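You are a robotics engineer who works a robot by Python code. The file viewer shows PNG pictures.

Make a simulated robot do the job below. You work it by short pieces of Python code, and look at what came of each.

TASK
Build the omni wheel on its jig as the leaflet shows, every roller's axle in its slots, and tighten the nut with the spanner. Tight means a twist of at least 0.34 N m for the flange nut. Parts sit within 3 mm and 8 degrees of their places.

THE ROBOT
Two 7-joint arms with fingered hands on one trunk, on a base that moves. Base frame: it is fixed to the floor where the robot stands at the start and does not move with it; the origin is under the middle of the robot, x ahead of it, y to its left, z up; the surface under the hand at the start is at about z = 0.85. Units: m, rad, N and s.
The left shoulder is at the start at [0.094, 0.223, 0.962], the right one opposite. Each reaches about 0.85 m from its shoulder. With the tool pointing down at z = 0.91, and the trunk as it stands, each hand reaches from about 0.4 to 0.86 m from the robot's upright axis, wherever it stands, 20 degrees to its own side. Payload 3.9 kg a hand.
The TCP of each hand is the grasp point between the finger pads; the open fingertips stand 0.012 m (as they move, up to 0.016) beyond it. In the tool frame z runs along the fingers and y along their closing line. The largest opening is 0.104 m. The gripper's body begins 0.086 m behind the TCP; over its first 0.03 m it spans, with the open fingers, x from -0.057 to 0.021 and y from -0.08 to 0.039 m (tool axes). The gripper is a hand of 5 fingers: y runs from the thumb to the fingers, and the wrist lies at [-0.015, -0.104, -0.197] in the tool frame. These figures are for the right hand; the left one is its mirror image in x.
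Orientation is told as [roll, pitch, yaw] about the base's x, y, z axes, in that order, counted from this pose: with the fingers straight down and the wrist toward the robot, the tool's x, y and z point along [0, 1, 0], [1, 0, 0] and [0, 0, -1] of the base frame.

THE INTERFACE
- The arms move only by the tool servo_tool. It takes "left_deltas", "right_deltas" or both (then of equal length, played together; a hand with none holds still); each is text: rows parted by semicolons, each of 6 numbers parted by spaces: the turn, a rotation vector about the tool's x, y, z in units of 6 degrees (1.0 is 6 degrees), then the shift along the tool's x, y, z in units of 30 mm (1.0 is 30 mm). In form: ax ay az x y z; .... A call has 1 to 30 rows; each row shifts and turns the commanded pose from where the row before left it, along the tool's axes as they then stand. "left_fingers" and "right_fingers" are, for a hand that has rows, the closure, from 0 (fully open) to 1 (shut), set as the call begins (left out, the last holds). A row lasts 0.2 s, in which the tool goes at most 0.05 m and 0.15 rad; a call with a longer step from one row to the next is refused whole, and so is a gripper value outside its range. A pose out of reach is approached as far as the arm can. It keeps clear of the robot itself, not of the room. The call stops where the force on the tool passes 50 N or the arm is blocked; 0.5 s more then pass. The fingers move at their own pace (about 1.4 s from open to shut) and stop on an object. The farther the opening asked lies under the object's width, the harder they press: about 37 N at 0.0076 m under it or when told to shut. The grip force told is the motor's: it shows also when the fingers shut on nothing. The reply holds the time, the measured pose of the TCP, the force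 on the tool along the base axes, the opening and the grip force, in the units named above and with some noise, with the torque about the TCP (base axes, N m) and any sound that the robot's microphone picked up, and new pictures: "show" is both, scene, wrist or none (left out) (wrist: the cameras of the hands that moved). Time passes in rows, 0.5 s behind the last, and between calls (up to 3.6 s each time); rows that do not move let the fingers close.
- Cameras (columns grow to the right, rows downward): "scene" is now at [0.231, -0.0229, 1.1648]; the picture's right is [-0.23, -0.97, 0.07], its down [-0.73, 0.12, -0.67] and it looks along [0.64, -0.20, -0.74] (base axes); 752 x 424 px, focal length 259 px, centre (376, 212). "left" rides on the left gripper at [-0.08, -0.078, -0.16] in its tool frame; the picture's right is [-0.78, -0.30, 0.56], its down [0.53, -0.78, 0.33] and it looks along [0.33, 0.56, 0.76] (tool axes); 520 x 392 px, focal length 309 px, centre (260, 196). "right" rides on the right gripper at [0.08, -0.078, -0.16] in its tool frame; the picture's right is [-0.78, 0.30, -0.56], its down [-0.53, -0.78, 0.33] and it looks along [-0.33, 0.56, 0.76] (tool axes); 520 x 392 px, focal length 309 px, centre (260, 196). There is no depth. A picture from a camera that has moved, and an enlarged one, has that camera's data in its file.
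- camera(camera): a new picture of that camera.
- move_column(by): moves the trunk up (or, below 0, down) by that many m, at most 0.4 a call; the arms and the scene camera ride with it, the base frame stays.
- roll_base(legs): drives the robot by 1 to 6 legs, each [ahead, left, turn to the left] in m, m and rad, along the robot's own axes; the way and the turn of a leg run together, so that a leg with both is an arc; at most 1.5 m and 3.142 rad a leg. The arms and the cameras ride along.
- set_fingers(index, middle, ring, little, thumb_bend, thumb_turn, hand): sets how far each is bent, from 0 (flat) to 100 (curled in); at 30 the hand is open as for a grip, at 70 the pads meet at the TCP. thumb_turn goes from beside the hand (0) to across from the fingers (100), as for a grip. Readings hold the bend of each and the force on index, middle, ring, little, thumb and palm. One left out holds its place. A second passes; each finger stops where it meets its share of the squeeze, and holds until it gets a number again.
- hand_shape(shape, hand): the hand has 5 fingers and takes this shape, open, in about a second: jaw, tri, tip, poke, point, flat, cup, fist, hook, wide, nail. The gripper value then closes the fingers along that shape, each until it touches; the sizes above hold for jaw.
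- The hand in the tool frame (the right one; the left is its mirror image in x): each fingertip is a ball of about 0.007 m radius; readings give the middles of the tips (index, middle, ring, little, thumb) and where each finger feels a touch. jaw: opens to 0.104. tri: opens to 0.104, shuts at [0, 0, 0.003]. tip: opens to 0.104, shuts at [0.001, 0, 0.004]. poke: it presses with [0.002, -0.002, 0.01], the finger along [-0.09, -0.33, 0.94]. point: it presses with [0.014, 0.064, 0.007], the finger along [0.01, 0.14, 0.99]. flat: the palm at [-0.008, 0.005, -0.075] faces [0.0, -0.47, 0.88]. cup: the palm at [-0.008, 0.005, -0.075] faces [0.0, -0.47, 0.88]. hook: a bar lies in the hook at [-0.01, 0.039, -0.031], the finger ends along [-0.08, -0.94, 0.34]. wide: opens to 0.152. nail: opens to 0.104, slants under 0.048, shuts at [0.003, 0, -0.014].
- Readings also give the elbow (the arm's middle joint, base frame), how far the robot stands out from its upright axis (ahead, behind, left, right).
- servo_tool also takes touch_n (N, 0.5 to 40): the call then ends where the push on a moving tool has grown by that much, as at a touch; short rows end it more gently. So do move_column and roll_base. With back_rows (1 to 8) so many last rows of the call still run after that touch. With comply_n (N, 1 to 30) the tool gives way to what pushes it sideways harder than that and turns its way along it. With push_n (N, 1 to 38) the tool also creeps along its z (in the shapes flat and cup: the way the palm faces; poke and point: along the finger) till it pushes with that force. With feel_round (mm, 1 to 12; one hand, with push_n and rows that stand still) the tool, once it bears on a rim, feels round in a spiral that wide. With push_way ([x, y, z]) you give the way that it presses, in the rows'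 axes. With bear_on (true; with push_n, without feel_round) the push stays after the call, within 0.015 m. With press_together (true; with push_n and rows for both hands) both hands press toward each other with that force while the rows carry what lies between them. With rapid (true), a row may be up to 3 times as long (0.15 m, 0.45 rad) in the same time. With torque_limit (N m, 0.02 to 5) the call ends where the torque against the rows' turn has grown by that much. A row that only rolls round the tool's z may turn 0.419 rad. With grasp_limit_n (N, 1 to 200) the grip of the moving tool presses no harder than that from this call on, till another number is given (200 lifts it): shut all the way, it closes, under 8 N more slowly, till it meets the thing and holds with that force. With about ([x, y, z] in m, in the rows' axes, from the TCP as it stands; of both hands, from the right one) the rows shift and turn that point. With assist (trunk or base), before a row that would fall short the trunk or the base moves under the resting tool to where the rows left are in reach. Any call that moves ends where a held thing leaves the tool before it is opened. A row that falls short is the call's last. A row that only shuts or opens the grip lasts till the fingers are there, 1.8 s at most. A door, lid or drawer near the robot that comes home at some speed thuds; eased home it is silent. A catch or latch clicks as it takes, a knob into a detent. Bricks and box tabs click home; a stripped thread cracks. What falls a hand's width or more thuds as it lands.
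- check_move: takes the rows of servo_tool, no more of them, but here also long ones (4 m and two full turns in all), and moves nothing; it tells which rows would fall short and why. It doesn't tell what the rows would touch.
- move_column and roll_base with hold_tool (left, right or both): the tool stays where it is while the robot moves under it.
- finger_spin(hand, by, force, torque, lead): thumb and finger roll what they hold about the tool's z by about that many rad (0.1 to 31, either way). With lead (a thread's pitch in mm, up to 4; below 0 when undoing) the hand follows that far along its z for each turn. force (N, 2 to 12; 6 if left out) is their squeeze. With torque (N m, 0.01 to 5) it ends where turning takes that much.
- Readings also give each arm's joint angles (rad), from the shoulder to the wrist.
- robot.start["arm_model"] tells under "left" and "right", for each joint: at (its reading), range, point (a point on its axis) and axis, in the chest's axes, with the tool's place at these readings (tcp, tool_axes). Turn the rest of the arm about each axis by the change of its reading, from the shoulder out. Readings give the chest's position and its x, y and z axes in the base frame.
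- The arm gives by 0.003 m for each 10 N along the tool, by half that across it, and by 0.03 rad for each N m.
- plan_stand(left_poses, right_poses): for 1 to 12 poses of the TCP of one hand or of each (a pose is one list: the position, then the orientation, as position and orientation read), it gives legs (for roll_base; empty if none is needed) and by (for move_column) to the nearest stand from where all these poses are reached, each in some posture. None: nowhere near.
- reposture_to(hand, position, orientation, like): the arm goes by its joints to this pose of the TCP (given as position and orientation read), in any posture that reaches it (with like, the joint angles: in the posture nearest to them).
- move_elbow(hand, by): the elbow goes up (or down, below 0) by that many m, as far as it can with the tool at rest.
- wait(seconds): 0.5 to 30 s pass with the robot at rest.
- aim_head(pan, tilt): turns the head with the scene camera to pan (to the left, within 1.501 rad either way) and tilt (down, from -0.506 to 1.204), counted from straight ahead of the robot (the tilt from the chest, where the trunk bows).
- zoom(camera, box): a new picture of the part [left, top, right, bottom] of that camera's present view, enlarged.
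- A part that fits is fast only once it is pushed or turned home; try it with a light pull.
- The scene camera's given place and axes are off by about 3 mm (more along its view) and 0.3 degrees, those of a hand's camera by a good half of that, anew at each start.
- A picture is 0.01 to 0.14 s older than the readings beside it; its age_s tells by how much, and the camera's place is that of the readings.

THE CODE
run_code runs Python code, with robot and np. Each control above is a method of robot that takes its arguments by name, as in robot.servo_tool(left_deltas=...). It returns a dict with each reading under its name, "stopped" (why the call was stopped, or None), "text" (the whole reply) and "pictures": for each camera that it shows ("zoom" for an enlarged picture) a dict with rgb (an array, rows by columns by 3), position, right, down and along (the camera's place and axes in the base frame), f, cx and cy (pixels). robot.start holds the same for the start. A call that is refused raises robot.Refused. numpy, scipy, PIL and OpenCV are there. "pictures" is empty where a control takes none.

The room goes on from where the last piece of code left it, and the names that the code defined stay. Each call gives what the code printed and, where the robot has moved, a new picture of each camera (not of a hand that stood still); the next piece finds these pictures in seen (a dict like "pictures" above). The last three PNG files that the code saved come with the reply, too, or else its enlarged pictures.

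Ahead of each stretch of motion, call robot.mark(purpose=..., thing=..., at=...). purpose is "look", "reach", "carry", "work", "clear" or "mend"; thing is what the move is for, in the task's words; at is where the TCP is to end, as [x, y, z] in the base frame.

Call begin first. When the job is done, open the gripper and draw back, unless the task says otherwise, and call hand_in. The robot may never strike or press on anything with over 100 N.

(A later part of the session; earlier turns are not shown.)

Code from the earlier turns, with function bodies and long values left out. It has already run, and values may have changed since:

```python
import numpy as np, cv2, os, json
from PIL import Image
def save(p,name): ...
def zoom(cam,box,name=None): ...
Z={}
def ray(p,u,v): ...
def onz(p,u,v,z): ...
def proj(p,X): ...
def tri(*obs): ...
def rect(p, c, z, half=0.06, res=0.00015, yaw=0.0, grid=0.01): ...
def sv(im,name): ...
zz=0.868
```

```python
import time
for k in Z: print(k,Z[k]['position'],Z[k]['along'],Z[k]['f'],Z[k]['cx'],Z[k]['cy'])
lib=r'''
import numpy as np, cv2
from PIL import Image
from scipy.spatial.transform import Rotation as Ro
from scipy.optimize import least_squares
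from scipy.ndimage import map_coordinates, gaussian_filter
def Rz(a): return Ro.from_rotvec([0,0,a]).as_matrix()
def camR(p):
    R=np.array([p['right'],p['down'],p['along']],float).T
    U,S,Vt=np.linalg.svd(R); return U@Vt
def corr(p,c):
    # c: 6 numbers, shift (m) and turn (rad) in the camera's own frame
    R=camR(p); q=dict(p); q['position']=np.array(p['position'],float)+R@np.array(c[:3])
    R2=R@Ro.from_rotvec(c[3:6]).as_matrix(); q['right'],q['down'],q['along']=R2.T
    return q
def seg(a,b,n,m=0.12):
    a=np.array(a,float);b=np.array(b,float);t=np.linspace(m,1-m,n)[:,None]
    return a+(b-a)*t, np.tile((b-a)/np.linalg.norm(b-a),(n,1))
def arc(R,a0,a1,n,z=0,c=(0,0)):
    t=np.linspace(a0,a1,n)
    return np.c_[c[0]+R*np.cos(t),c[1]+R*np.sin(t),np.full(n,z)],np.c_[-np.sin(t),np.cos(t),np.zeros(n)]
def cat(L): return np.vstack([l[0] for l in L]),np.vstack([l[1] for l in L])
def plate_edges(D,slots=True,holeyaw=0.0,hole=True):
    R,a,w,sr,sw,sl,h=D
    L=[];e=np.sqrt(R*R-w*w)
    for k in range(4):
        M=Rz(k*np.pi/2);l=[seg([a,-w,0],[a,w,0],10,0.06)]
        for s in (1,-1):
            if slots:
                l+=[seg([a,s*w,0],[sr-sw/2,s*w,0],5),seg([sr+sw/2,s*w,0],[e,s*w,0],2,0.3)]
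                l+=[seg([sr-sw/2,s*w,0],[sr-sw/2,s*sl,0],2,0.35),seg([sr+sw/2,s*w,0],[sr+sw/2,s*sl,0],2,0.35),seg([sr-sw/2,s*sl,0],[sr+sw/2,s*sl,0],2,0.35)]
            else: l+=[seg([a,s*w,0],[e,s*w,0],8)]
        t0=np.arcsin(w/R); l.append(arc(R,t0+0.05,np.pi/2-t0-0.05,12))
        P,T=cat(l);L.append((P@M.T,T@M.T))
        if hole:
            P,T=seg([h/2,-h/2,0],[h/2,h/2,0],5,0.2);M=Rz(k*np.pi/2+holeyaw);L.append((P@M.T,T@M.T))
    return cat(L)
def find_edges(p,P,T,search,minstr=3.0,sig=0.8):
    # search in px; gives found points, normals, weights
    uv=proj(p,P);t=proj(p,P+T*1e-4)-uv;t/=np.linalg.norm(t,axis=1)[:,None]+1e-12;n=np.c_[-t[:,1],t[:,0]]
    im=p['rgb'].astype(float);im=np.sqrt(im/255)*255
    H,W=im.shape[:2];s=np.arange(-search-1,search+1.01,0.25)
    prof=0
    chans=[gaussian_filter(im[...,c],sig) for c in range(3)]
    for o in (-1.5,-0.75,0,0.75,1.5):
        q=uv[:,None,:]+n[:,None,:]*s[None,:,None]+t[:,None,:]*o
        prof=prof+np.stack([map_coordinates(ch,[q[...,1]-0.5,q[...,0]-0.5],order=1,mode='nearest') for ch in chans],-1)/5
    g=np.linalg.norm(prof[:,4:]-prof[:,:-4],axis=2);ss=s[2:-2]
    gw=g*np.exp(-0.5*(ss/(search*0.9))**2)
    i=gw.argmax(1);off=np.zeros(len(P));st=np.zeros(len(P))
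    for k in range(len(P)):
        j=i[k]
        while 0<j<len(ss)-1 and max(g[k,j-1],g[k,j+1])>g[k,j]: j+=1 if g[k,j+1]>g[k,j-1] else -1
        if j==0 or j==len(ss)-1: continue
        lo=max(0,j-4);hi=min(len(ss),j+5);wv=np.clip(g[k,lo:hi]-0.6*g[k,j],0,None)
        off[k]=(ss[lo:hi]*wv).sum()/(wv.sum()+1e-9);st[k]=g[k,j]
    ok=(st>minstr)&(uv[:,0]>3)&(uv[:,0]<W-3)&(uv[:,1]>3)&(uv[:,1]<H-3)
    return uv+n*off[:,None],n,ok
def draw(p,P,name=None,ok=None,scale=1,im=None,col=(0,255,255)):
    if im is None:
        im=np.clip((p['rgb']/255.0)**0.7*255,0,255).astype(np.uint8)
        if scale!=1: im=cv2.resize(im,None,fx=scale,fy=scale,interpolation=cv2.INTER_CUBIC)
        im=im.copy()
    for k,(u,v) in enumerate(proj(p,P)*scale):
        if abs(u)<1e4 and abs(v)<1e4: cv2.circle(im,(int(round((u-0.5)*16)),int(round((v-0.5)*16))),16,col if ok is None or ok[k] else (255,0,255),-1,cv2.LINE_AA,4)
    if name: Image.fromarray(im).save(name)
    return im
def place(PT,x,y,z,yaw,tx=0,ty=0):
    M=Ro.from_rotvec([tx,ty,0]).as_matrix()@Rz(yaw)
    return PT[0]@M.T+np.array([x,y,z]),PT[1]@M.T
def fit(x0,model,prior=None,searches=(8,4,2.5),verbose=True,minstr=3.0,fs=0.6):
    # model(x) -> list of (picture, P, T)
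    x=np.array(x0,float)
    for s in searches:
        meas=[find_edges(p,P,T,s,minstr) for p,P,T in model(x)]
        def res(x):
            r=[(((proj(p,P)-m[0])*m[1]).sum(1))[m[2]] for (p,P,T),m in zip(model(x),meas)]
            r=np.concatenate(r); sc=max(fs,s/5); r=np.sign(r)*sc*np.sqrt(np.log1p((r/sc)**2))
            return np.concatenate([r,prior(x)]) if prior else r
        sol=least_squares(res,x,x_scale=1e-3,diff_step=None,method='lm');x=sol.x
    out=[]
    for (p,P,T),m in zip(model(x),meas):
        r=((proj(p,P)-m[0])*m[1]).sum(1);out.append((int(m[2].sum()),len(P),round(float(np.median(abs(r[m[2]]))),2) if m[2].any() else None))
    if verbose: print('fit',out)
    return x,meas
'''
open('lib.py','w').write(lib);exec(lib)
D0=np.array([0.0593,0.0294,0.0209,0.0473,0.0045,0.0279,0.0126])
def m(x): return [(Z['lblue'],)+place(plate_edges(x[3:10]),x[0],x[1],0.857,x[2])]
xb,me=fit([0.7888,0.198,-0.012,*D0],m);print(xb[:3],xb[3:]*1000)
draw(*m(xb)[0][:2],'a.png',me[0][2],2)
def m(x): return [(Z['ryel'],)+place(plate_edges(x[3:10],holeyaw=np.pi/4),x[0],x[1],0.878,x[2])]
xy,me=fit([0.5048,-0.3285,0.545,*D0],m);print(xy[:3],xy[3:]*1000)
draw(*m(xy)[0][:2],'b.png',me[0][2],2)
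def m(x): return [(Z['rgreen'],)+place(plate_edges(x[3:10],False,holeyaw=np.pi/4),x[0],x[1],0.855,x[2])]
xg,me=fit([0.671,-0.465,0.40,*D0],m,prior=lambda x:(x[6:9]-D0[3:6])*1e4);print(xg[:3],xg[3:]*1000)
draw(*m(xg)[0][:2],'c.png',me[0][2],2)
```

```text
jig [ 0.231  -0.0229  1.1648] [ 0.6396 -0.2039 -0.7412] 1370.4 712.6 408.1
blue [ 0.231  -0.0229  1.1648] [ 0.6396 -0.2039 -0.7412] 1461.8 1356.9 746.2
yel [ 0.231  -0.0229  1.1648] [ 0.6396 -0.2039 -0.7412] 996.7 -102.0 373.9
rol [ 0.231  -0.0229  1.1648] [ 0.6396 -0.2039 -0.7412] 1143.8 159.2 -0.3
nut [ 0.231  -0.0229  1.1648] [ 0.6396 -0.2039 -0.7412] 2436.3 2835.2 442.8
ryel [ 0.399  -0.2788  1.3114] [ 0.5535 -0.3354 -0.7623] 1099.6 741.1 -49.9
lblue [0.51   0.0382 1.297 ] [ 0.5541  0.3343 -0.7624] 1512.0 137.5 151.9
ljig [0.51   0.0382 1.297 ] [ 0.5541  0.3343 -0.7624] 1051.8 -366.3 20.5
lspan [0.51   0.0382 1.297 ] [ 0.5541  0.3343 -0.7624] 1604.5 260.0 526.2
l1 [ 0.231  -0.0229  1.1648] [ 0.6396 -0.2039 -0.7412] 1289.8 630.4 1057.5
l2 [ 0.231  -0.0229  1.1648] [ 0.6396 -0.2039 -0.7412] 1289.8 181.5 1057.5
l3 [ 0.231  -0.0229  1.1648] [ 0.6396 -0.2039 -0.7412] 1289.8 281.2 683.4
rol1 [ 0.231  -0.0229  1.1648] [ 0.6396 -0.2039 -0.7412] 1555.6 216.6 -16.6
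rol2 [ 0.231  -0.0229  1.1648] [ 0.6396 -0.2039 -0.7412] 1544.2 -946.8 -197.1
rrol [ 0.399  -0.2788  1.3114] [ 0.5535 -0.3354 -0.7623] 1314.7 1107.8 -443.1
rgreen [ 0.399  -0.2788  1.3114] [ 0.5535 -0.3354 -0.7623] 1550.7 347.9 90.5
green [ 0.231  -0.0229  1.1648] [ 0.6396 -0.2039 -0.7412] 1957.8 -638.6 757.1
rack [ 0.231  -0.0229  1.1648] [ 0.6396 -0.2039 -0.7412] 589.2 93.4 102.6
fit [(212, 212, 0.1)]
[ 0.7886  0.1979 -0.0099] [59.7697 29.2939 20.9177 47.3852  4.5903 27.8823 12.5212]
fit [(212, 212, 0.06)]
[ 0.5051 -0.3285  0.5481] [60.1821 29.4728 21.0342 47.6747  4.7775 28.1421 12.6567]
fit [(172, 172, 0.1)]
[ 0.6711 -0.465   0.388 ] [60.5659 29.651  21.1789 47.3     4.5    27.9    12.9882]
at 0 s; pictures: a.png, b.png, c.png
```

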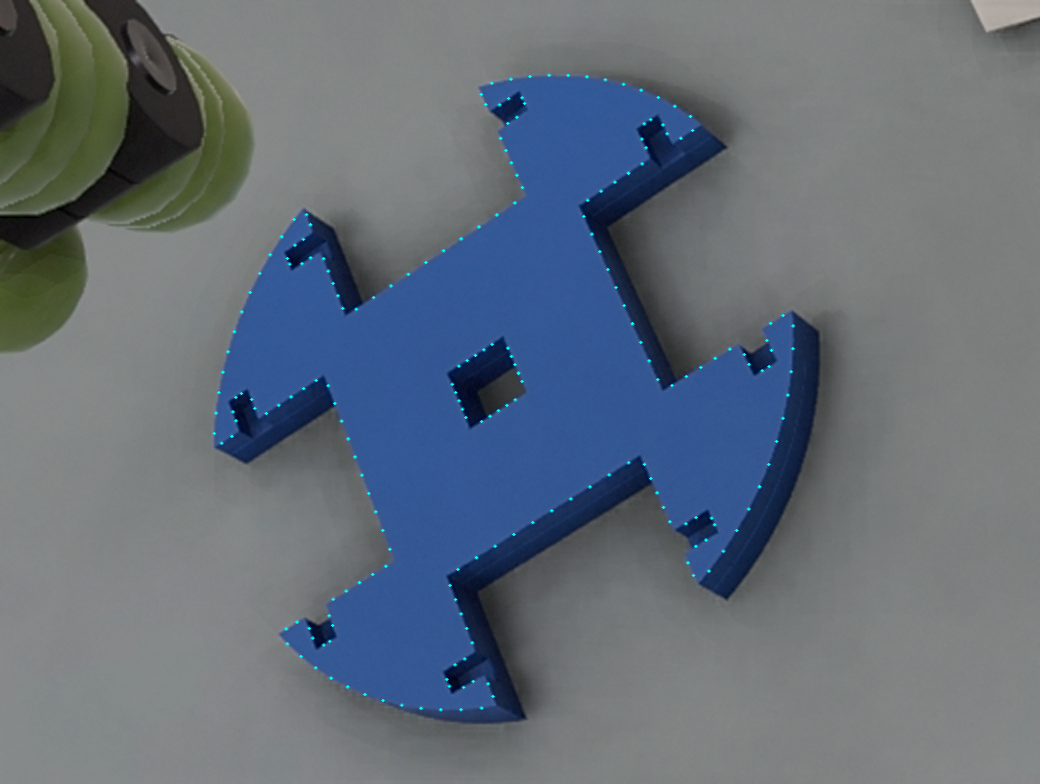

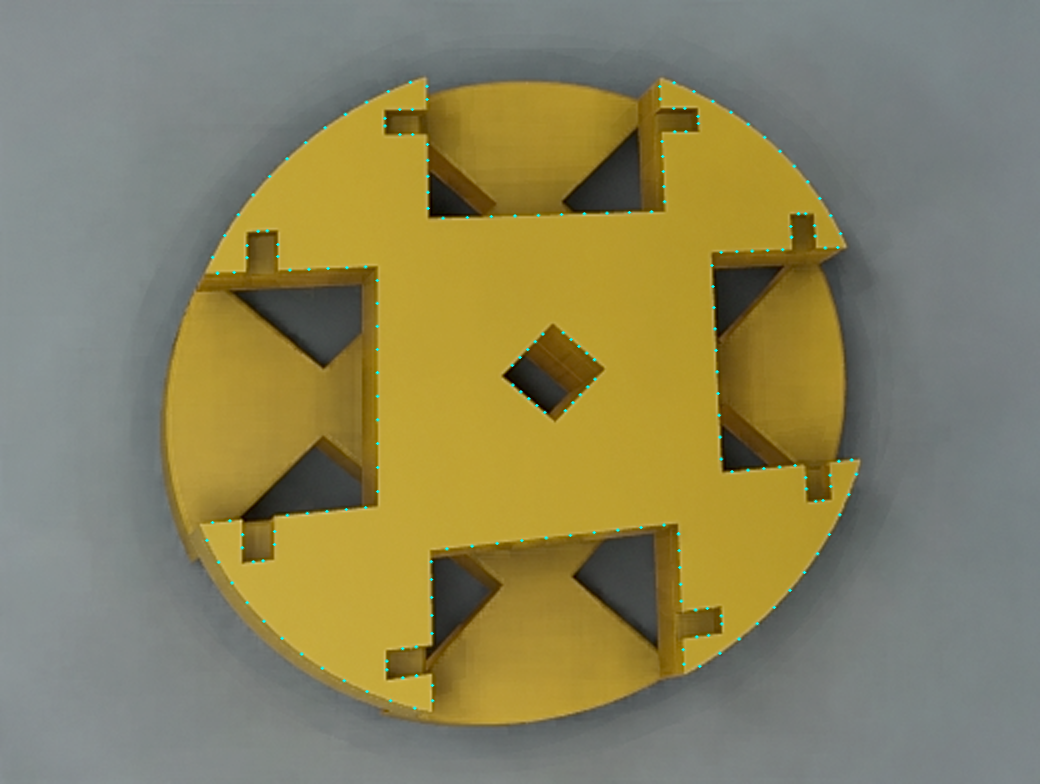

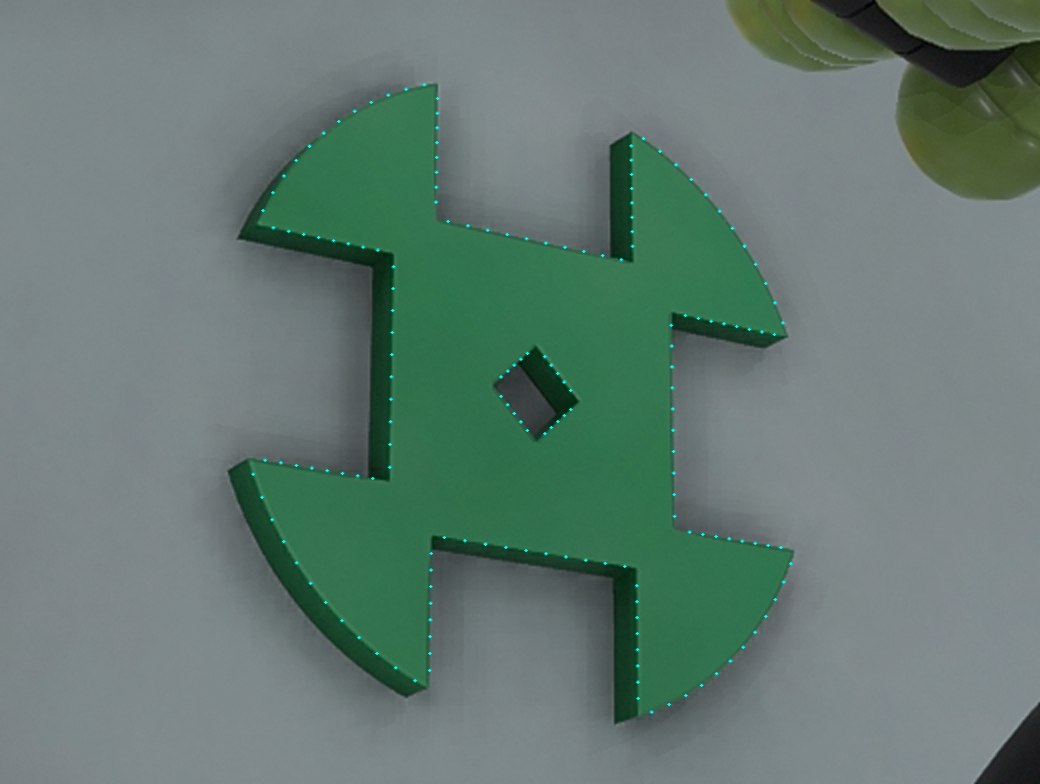

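```python
lib2=r'''
def in_plate(P,D,t,yaw=0.0,holeyaw=0.0):
    R,a,w=D[:3];Q=P@Rz(yaw);x=abs(Q[...,0]);y=abs(Q[...,1]);z=Q[...,2]
    return (z<0)&(z>-t)&(x*x+y*y<R*R)&~((x>a)&(y<w))&~((y>a)&(x<w))
def visible(P,o,inside,L=0.15,st=0.0003,s0=0.0006):
    d=o-P;d/=np.linalg.norm(d,axis=1)[:,None];s=np.arange(s0,L,st)
    return ~inside(P[:,None,:]+d[:,None,:]*s[None,:,None]).any(1)
def local(o,x,y,z,yaw): return (np.array(o)-[x,y,z])@Rz(yaw)
def sub(PT,m): return PT[0][m],PT[1][m]
def shift(PT,d): return PT[0]+np.array(d),PT[1]
def turn(PT,a): M=Rz(a);return PT[0]@M.T,PT[1]@M.T
def square(h,z,n=8,m=0.12):
    c=[(h,-h),(h,h),(-h,h),(-h,-h)]
    return cat([seg([*c[k],z],[*c[(k+1)%4],z],n,m) for k in range(4)])
def sil_cyl(r,z0,z1,o,n=4):
    a=np.arctan2(o[1],o[0]);b=np.arccos(r/np.hypot(o[0],o[1]))
    return cat([seg([r*np.cos(a+s*b),r*np.sin(a+s*b),z0],[r*np.cos(a+s*b),r*np.sin(a+s*b),z1],n,0.2) for s in (1,-1)])
'''
open('lib2.py','w').write(lib2);exec(lib2)
# quick heights of the jig from the scene picture: points on the axis / known verticals
jc=np.array([0.5817,-0.014])
def h_on_vertical(p,u,v,xy):
    o,d=ray(p,u,v);t=((np.array(xy)-o[:2])@d[:2])/(d[:2]@d[:2]);X=o+d*t;return X[2],np.linalg.norm(X[:2]-xy)*1000
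ja=-0.356;ex=np.array([np.cos(ja),np.sin(ja)]);ey=np.array([-np.sin(ja),np.cos(ja)])
p=Z['jig']
print('post foot front mid',h_on_vertical(p,369,217,jc-0.006*ex))
print('post top front mid',h_on_vertical(p,350,94,jc-0.006*ex))
print('boss top front',h_on_vertical(p,365,262,jc-0.025*ex))
print('boss bottom front',h_on_vertical(p,370,305,jc-0.025*ex))
print('base top front',h_on_vertical(p,333,361,jc-0.05*ex))
print('base bottom front',h_on_vertical(p,338,382,jc-0.05*ex))
Z['post']=zoom('scene',[290,142,332,194],'a.png')
Z['lpost']=zoom('left',[455,215,520,280],'b.png')
Z['yel2']=zoom('scene',[455,155,545,225],'c.png')
```

```text
post foot front mid (np.float64(0.8773303757928386), np.float64(1.3834667813589754))
post top front mid (np.float64(0.923624115375678), np.float64(1.2304614731657209))
boss top front (np.float64(0.8744496736587837), np.float64(5.305135576696211))
boss bottom front (np.float64(0.8562345566672158), np.float64(4.759254150105395))
base top front (np.float64(0.8568650800065339), np.float64(0.9410026361666612))
base bottom front (np.float64(0.8474135497623292), np.float64(1.2071432431630047))
at 0 s; pictures: a.png, b.png, c.png
```

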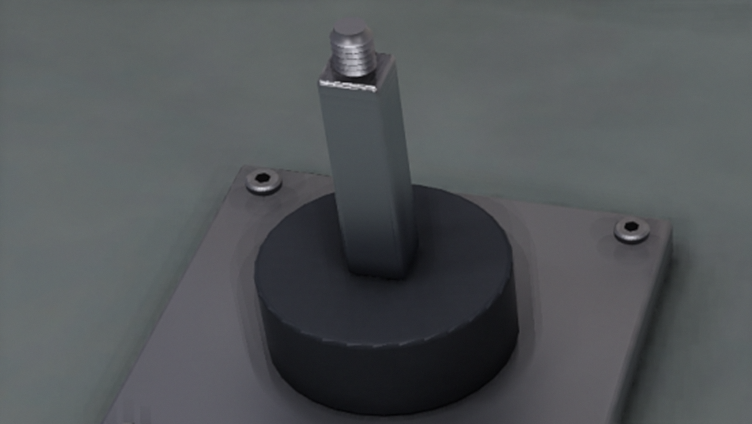

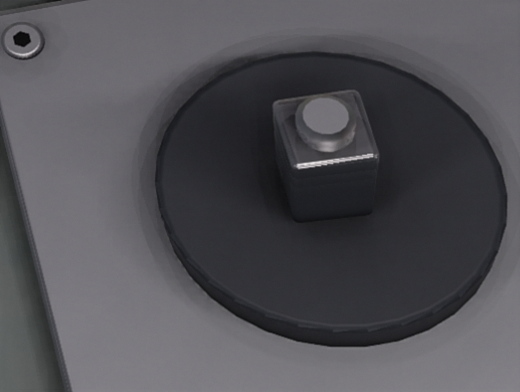

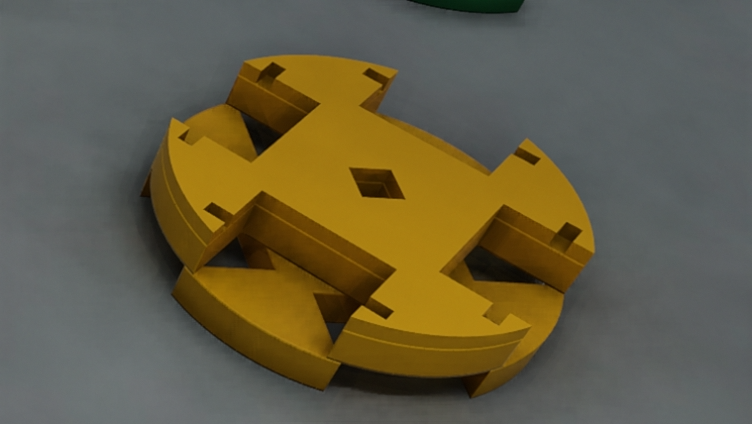

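```python
names=['z0','bx','by','ba','bt','yx','yy','ya','yt','yt2','gx','gy','ga','gt','jx','jy','ja','jb','jh','jr','jp','jw','js','jsr','jbw']
x0=dict(z0=0.847,bx=0.7886,by=0.1979,ba=-0.0099,bt=0.0100,yx=0.5051,yy=-0.3285,ya=0.5481,yt=0.031,yt2=0.0125,gx=0.6705,gy=-0.4645,ga=0.388,gt=0.0085,
        jx=0.5817,jy=-0.0145,ja=-0.356,jb=0.009,jh=0.029,jr=0.026,jp=0.076,jw=0.006,js=0.0845,jsr=0.003,jbw=0.05)
D1=np.array([0.060,0.0294,0.021,0.0475,0.0046,0.028,0.0126])
X0=np.r_[[x0[n] for n in names],D1,np.zeros(18)]
def unpack(x):
    n=len(names);return dict(zip(names,x[:n])),x[n:n+7],dict(scene=x[n+7:n+13],left=x[n+13:n+19],right=x[n+19:n+25])
VIS={}
def jig_edges(v,o):
    L=[square(v['jbw'],v['jb'],10),square(v['jbw'],0,10),arc(v['jr'],0,2*np.pi,48,v['jh']),arc(v['jr'],0,2*np.pi,48,v['jb']),square(v['jw'],v['jp'],3,0.3),square(v['jw'],v['jh'],3,0.3),sil_cyl(v['jr'],v['jb'],v['jh'],o)]
    a=np.arctan2(o[1],o[0]);cs=np.array([(1,1),(1,-1),(-1,1),(-1,-1)])*(v['jw']-0.0003);lat=cs@[-np.sin(a),np.cos(a)]
    for k in (lat.argmax(),lat.argmin()): L.append(seg([*cs[k],v['jh']],[*cs[k],v['jp']],10))
    return cat(L)
def in_jig(P,v,e=0.0004):
    x=abs(P[...,0]);y=abs(P[...,1]);z=P[...,2];r=np.hypot(x,y)
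    return ((z<v['jb']-e)&(x<v['jbw']-e)&(y<v['jbw']-e))|((z<v['jh']-e)&(r<v['jr']-e))|((z<v['jp']-e)&(x<v['jw']-e)&(y<v['jw']-e))|((z<v['js'])&(r<0.004))
def model(x):
    v,D,C=unpack(x);out=[]
    def add(key,cam,PT,pose,inside):
        p=corr(Z[key[0]],C[cam]);o=local(p['position'],*pose)
        if callable(PT): PT=PT(o)
        if key not in VIS: VIS[key]=visible(PT[0],o,inside)
        out.append((p,)+place(sub(PT,VIS[key]),*pose))
    top=plate_edges(D);bot=plate_edges(D,False,hole=False)
    for k,cam in (('lblue','left'),('blue','scene')):
        add((k,'b'),cam,cat([top,shift(bot,[0,0,-v['bt']])]),(v['bx'],v['by'],v['z0']+v['bt'],v['ba']),lambda P:in_plate(P,D,v['bt']))
    top=plate_edges(D,True,np.pi/4)
    for k,cam in (('ryel','right'),('yel2','scene')):
        lo=turn(bot,np.pi/4);ins=lambda P:in_plate(P,D,v['yt']-v['yt2'])|in_plate(P+[0,0,v['yt']-v['yt2']+1e-4],D,v['yt2'],np.pi/4)
        add((k,'y'),cam,cat([top,shift(lo,[0,0,-v['yt']]),shift(lo,[0,0,v['yt2']-v['yt']])]),(v['yx'],v['yy'],v['z0']+v['yt'],v['ya']),ins)
    top=plate_edges(D,False,np.pi/4)
    for k,cam in (('rgreen','right'),('green','scene')):
        add((k,'g'),cam,cat([top,shift(bot,[0,0,-v['gt']])]),(v['gx'],v['gy'],v['z0']+v['gt'],v['ga']),lambda P:in_plate(P,D,v['gt']))
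    for k,cam in (('ljig','left'),('jig','scene')):
        add((k,'j'),cam,lambda o:jig_edges(v,o),(v['jx'],v['jy'],v['z0'],v['ja']),lambda P:in_jig(P,v))
    return out
def prior(x):
    v,D,C=unpack(x)
    return np.r_[C['scene']/np.r_[0.002,0.002,0.003,[0.004]*3],C['left']/np.r_[[0.0012]*3,[0.002]*3],C['right']/np.r_[[0.0012]*3,[0.002]*3],(x-X0)[:len(names)+7]/0.01]
t=time.time();X,me=fit(X0,model,prior,searches=(12,6,3));print(time.time()-t)
v,D,C=unpack(X);print({k:round(float(a),4) for k,a in v.items()},D*1000,C)
M=model(X)
sv(np.vstack([draw(*M[i][:2],ok=me[i][2]) for i in (1,3)]),'a.png');sv(np.vstack([draw(*M[i][:2],ok=me[i][2]) for i in (5,7)]),'b.png');draw(*M[6][:2],'c.png',me[6][2],2)
```

```text
fit [(278, 278, 0.14), (272, 272, 0.15), (357, 357, 0.14), (309, 309, 0.14), (238, 238, 0.09), (234, 234, 0.22), (144, 165, 0.3), (147, 170, 0.4)]
30.107370138168335
{'z0': 0.8499, 'bx': 0.7872, 'by': 0.1981, 'ba': -0.0074, 'bt': 0.0108, 'yx': 0.504, 'yy': -0.3287, 'ya': 0.5463, 'yt': 0.0286, 'yt2': 0.0118, 'gx': 0.6669, 'gy': -0.4634, 'ga': 0.3862, 'gt': 0.0078, 'jx': 0.5807, 'jy': -0.013, 'ja': -0.3518, 'jb': 0.0105, 'jh': 0.0298, 'jr': 0.0259, 'jp': 0.0781, 'jw': 0.0061, 'js': 0.0845, 'jsr': 0.003, 'jbw': 0.0491} [59.6333 29.2035 20.8825 47.2725  4.6566 27.8601 12.5656] {'scene': array([-0.003 , -0.0007, -0.0014,  0.0012,  0.0019,  0.0028]), 'left': array([-0.0011, -0.0001, -0.0025, -0.0004, -0.0012, -0.0021]), 'right': array([-0.0006,  0.0009,  0.0029, -0.002 , -0.0016,  0.0014])}
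at 0 s; pictures: a.png, b.png, c.png
```

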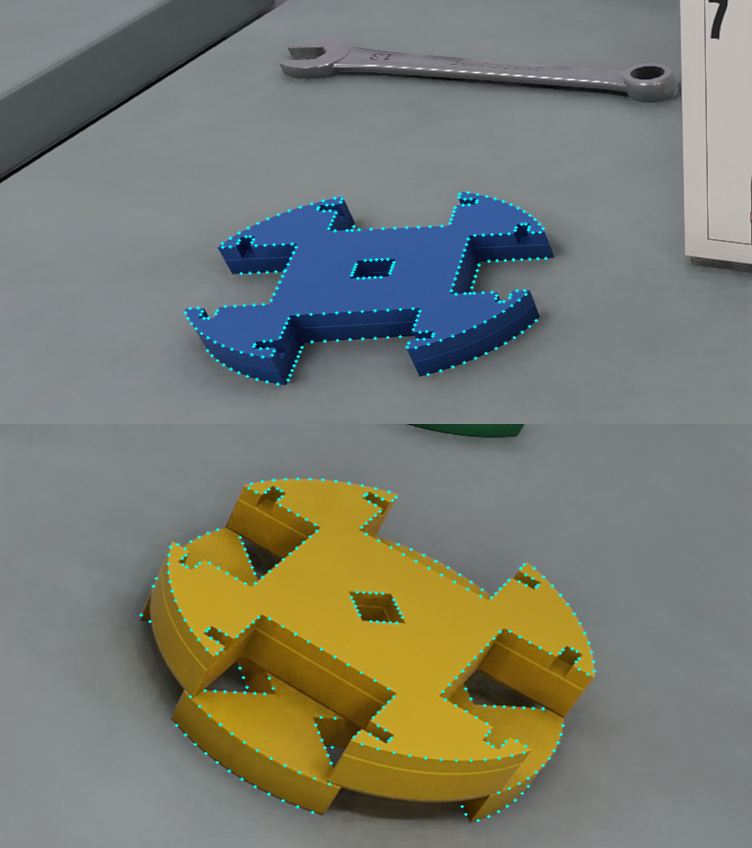

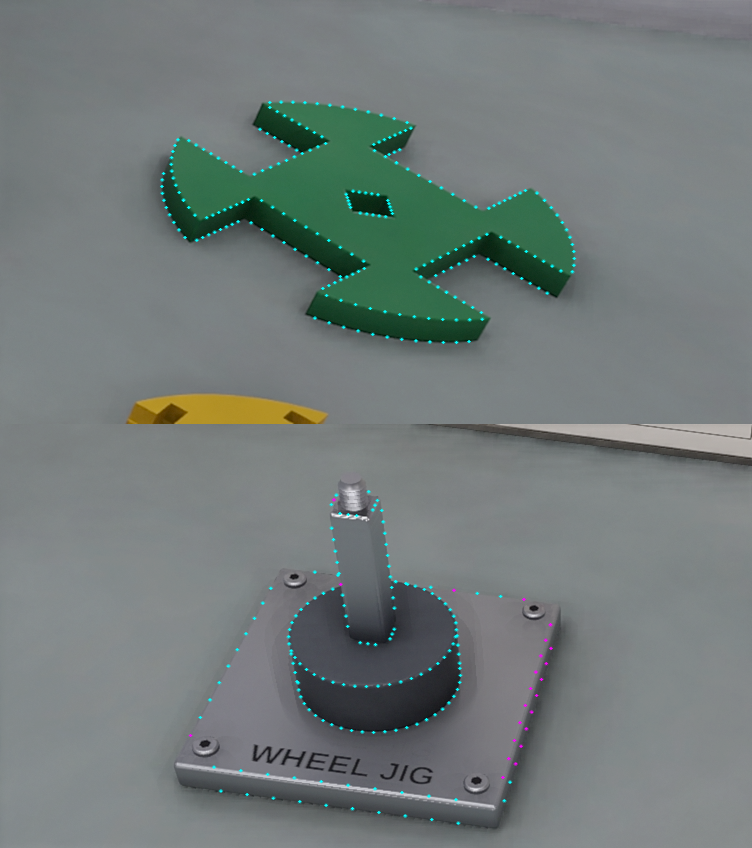

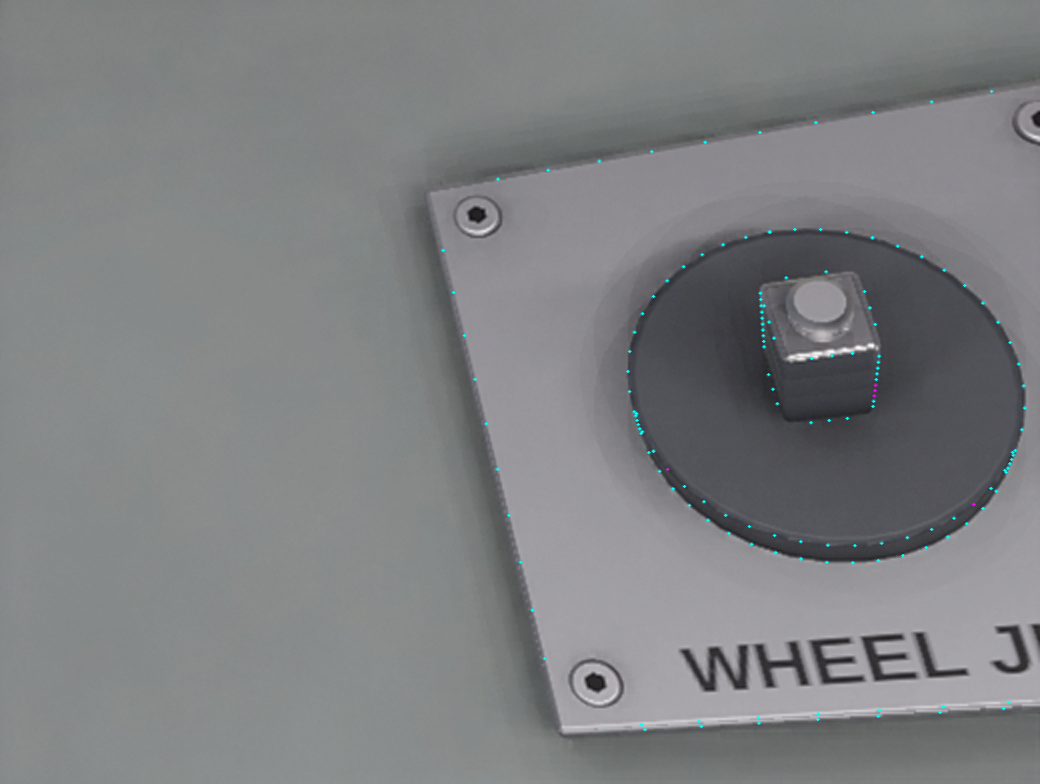

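```python
CAL={k:C[k].copy() for k in C}
lib3=r'''
def roller_edges(o,c,ax,RD,n=14,axle=True,ends=True):
    # world points of the outline of a roller with middle c and axis ax, seen from o
    r0,r1,hl,ar,al=RD;ax=np.array(ax,float);ax/=np.linalg.norm(ax);c=np.array(c,float)
    d=np.array(o)-c;da=d@ax;e1=d-da*ax;dr=np.linalg.norm(e1);e1/=dr;e2=np.cross(ax,e1)
    def sil(s,sg):
        r=r0-(r0-r1)*(s/hl)**2;rp=-2*(r0-r1)*s/hl**2
        cp=np.clip((r+rp*(da-s))/dr,-1,1);sp=sg*np.sqrt(1-cp**2)
        return c+s[:,None]*ax+r[:,None]*(cp[:,None]*e1+sp[:,None]*e2)
    L=[];s=np.linspace(-hl*0.9,hl*0.9,n)
    for sg in (1,-1):
        P=sil(s,sg);T=sil(s+1e-4,sg)-P;L.append((P,T/np.linalg.norm(T,axis=1)[:,None]))
    if ends:
        t=np.linspace(-1.0,1.0,8)
        for sg in (1,-1):
            L.append((c+sg*hl*ax+r1*(np.cos(t)[:,None]*e1+np.sin(t)[:,None]*e2),-np.sin(t)[:,None]*e1+np.cos(t)[:,None]*e2))
    return cat(L)
def in_roller(P,c,ax,RD,e=0.0002):
    r0,r1,hl,ar,al=RD;s=(P-c)@ax;r=np.linalg.norm(P-c-s[...,None]*ax,axis=-1)
    return (abs(s)<hl-e)&(r<r0-(r0-r1)*(s/hl)**2-e)
def roller_wire(c,ax,RD):
    r0,r1,hl,ar,al=RD;ax=np.array(ax,float);e2=np.cross(ax,[0,0,1.]);e2/=np.linalg.norm(e2);e1=np.cross(e2,ax);t=np.linspace(0,2*np.pi,12,endpoint=False)
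    return np.vstack([np.array(c)+s*ax+ar*(np.cos(t)[:,None]*e1+np.sin(t)[:,None]*e2) for s in (-al,al,-hl,hl)])
'''
open('lib3.py','w').write(lib3);exec(lib3)
Z['rol3']=zoom('scene',[430,228,555,298])
RD0=np.array([0.013,0.0098,0.020,0.002,0.027])
pc=corr(Z['rol1'],CAL['scene']);pr=corr(Z['rrol'],CAL['right']);p2=corr(Z['rol2'],CAL['scene'])
print(tri((pr,228,315),(p2,55,49)))
def m(x):
    a=x[3];ex=np.array([np.cos(a),np.sin(a),0]);ey=np.array([-np.sin(a),np.cos(a),0]);RD=np.r_[x[5:8],RD0[3:]]
    out=[]
    for k,cam,ids in (('rol1','scene',(0,1,2)),('rol3','scene',(2,3,4)),('rol2','scene',(5,6,7)),('rrol','right',(4,5))):
        p=corr(Z[k],CAL[cam])
        out.append((p,)+cat([roller_edges(p['position'],x[:3]-ey*x[4]*i+ex*x[8+i],ex,RD) for i in ids]))
    return out
x0r=np.r_[0.4235,-0.0945,0.869,-0.352,0.0465,RD0[:3],np.zeros(8)]
xr,me=fit(x0r,m,lambda x:x[8:]/0.0005,searches=(14,8,4,2.5));print(xr[:5],xr[5:]*1000)
M=m(xr);sv(np.vstack([draw(*M[i][:2],ok=me[i][2]) for i in (0,2)]),'a.png');draw(*M[3][:2],'b.png',me[3][2],2)
```

```text
(array([ 0.3683, -0.3199,  0.8712]), [0.35, 0.35])
fit [(131, 132, 0.09), (128, 132, 0.08), (127, 132, 0.1), (35, 88, 0.23)]
[ 0.4228 -0.0932  0.871  -0.3544  0.0463] [13.1122  9.6074 20.2015 -0.0658 -0.0353 -0.0254  0.0013  0.0232  0.0217  0.0338  0.046 ]
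at 0 s; pictures: a.png, b.png
```

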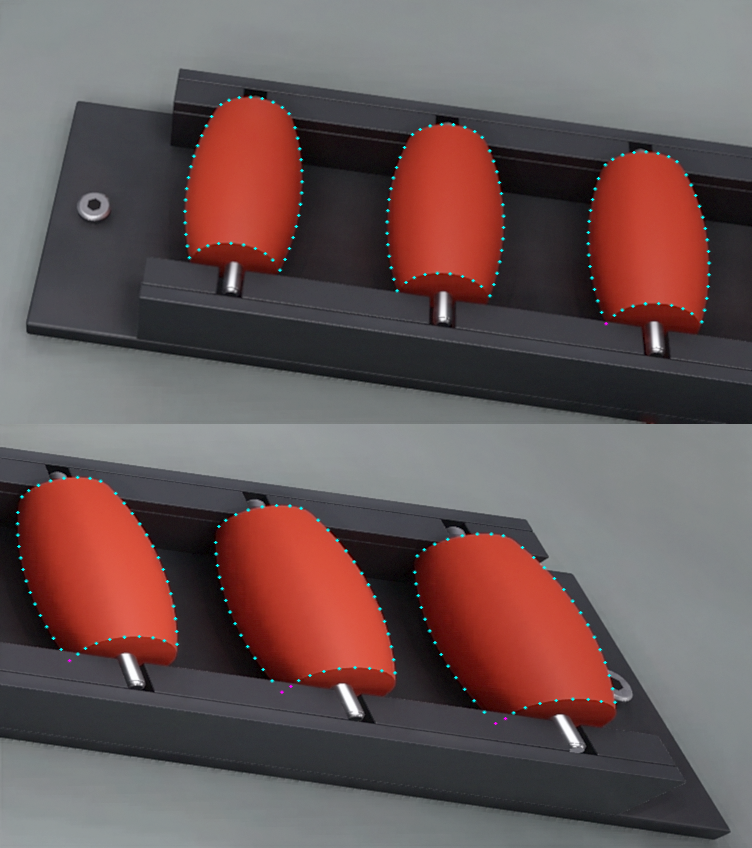

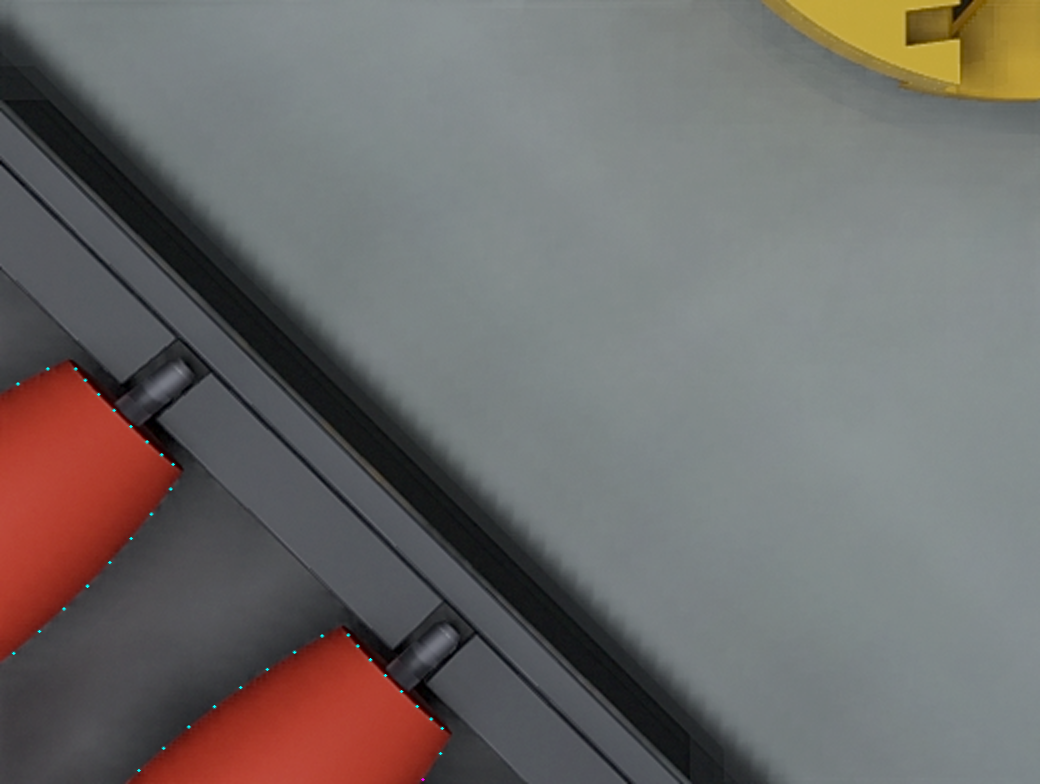

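```python
RD=np.array([0.0131,0.0096,0.0202,0.002,0.027])
robot.mark(purpose='look',thing='leaflet',at=[0.585,0.12,1.1375])
r=robot.aim_head(pan=-0.241,tilt=0.22)
robot.mark(purpose='reach',thing='blue plate',at=[0.787,0.198,0.862])
r=robot.hand_shape(shape='tri',hand='left');print(r['text'])
Z['top']=zoom('scene',[230,0,520,160],'a.png')
```

```text
time: 2.1
left_position: [0.585, 0.1199, 1.1374]
left_orientation: [0.002, 0.001, 0.0]
left_contact_force: [-0.4, -0.5, -0.8]
left_torque: [0.0, -0.04, 0.0]
left_gripper_width: 0.102
left_gripper_force: 0.1
left_shape: tri
left_bend: [31.0, 30.0, 92.0, 93.0, 30.0, 97.0]
left_finger forces: [0.1, 0.1, 0.0, 0.0, 0.0, 0.0]
left_fingertips: [[-0.0091, 0.059, 0.0024], [0.009, 0.0589, 0.0044], [0.0252, -0.0072, -0.0498], [0.0378, -0.0099, -0.0564], [0.0004, -0.0597, 0.0016]]
left_joint angles: [2.309, 0.3, -0.923, 1.19, 1.131, -2.014, 0.723]
left_elbow: [0.377, 0.3078, 1.1076]
right_position: [0.4753, -0.3581, 1.1504]
right_orientation: [0.001, 0.003, -0.001]
right_contact_force: [0.0, 0.5, 0.6]
right_torque: [-0.01, 0.05, -0.01]
right_gripper_width: 0.1036
right_gripper_force: 0.0
right_shape: jaw
right_bend: [30.0, 30.0, 30.0, 30.0, 30.0, 97.0]
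right_finger forces: [0.0, 0.1, 0.1, 0.0, 0.0, 0.0]
right_fingertips: [[0.0052, 0.0579, 0.004], [-0.011, 0.0583, 0.0042], [-0.0275, 0.0588, 0.0001], [-0.0431, 0.0573, -0.0186], [0.0003, -0.0584, 0.0017]]
right_joint angles: [2.555, 0.963, -1.159, 1.45, 1.539, -2.014, 0.485]
right_elbow: [0.2438, -0.483, 1.0952]
trunk travel left (down, up): [-0.1, 0.291]
robot x, y, heading: [0.0019, 0.0001, 0.001]
stands out: [0.662, 0.446, 0.384, 0.555]
chest position: [0.0581, -0.0005, 0.9732]
chest axes: [[0.9545, 0.0004, -0.2981], [0.0, 1.0, 0.0012], [0.2981, -0.0011, 0.9545]]
head pan, tilt: [-0.241, 0.22]
at 2 s; pictures: scene, a.png
```

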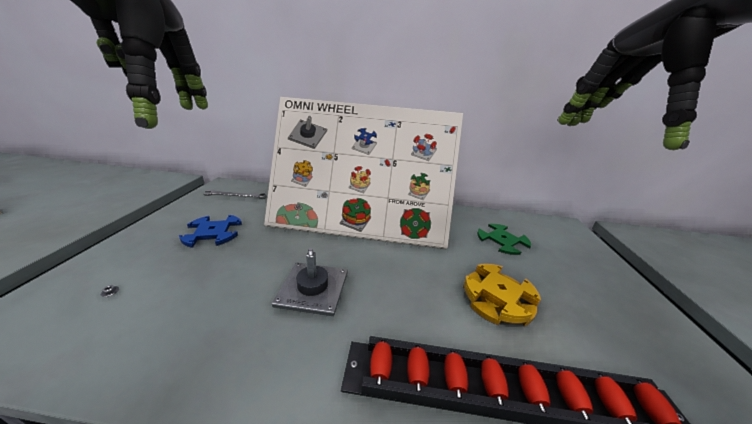

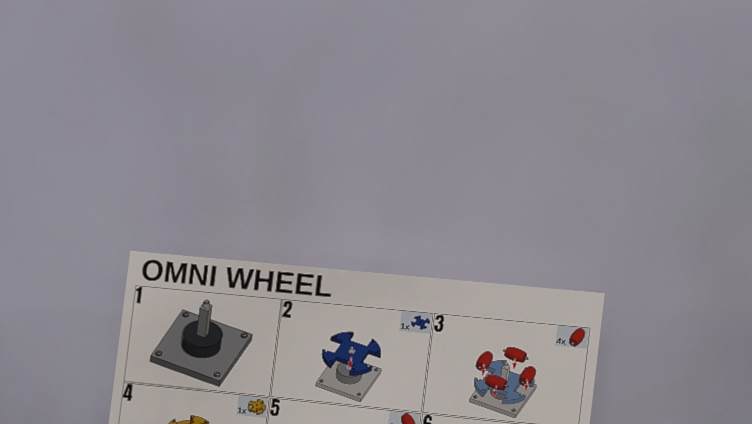

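```python
Z['lh']=zoom('scene',[60,0,240,140],'a.png')
Z['rh']=zoom('scene',[540,0,752,160],'b.png')
S1=seen['scene'];S0=robot.start['pictures']
pl=robot.camera(camera='left')['pictures']['left'];save(pl,'c.png')
c=lambda p,k:corr(p,CAL[k])
print('leaflet bottom left',onz(c(S1,'scene'),264.5,225,0.852),'bottom right',onz(c(S1,'scene'),448,248,0.852))
print('top right',tri((c(S1,'scene'),463,113),(c(S0['right'],'right'),314,37)))
print('nut',onz(c(Z['nut'],'scene'),363,220,0.8515))
print('ring',tri((c(Z['blue'],'scene'),647,73),(c(Z['lspan'],'left'),404,114)))
sv(rect(c(Z['lspan'],'left'),[0.97,0.19],0.856,half=0.11,res=0.00025),'d.png')
```

```text
leaflet bottom left [0.7982 0.0927 0.852 ] bottom right [ 0.6513 -0.3077  0.852 ]
top right (array([ 0.7891, -0.3559,  1.1165]), [0.48, 0.48])
nut [0.6266 0.302  0.8515]
ring (array([0.9501, 0.1163, 0.8587]), [0.3, 0.3])
at 2 s; pictures: b.png, c.png, d.png
```

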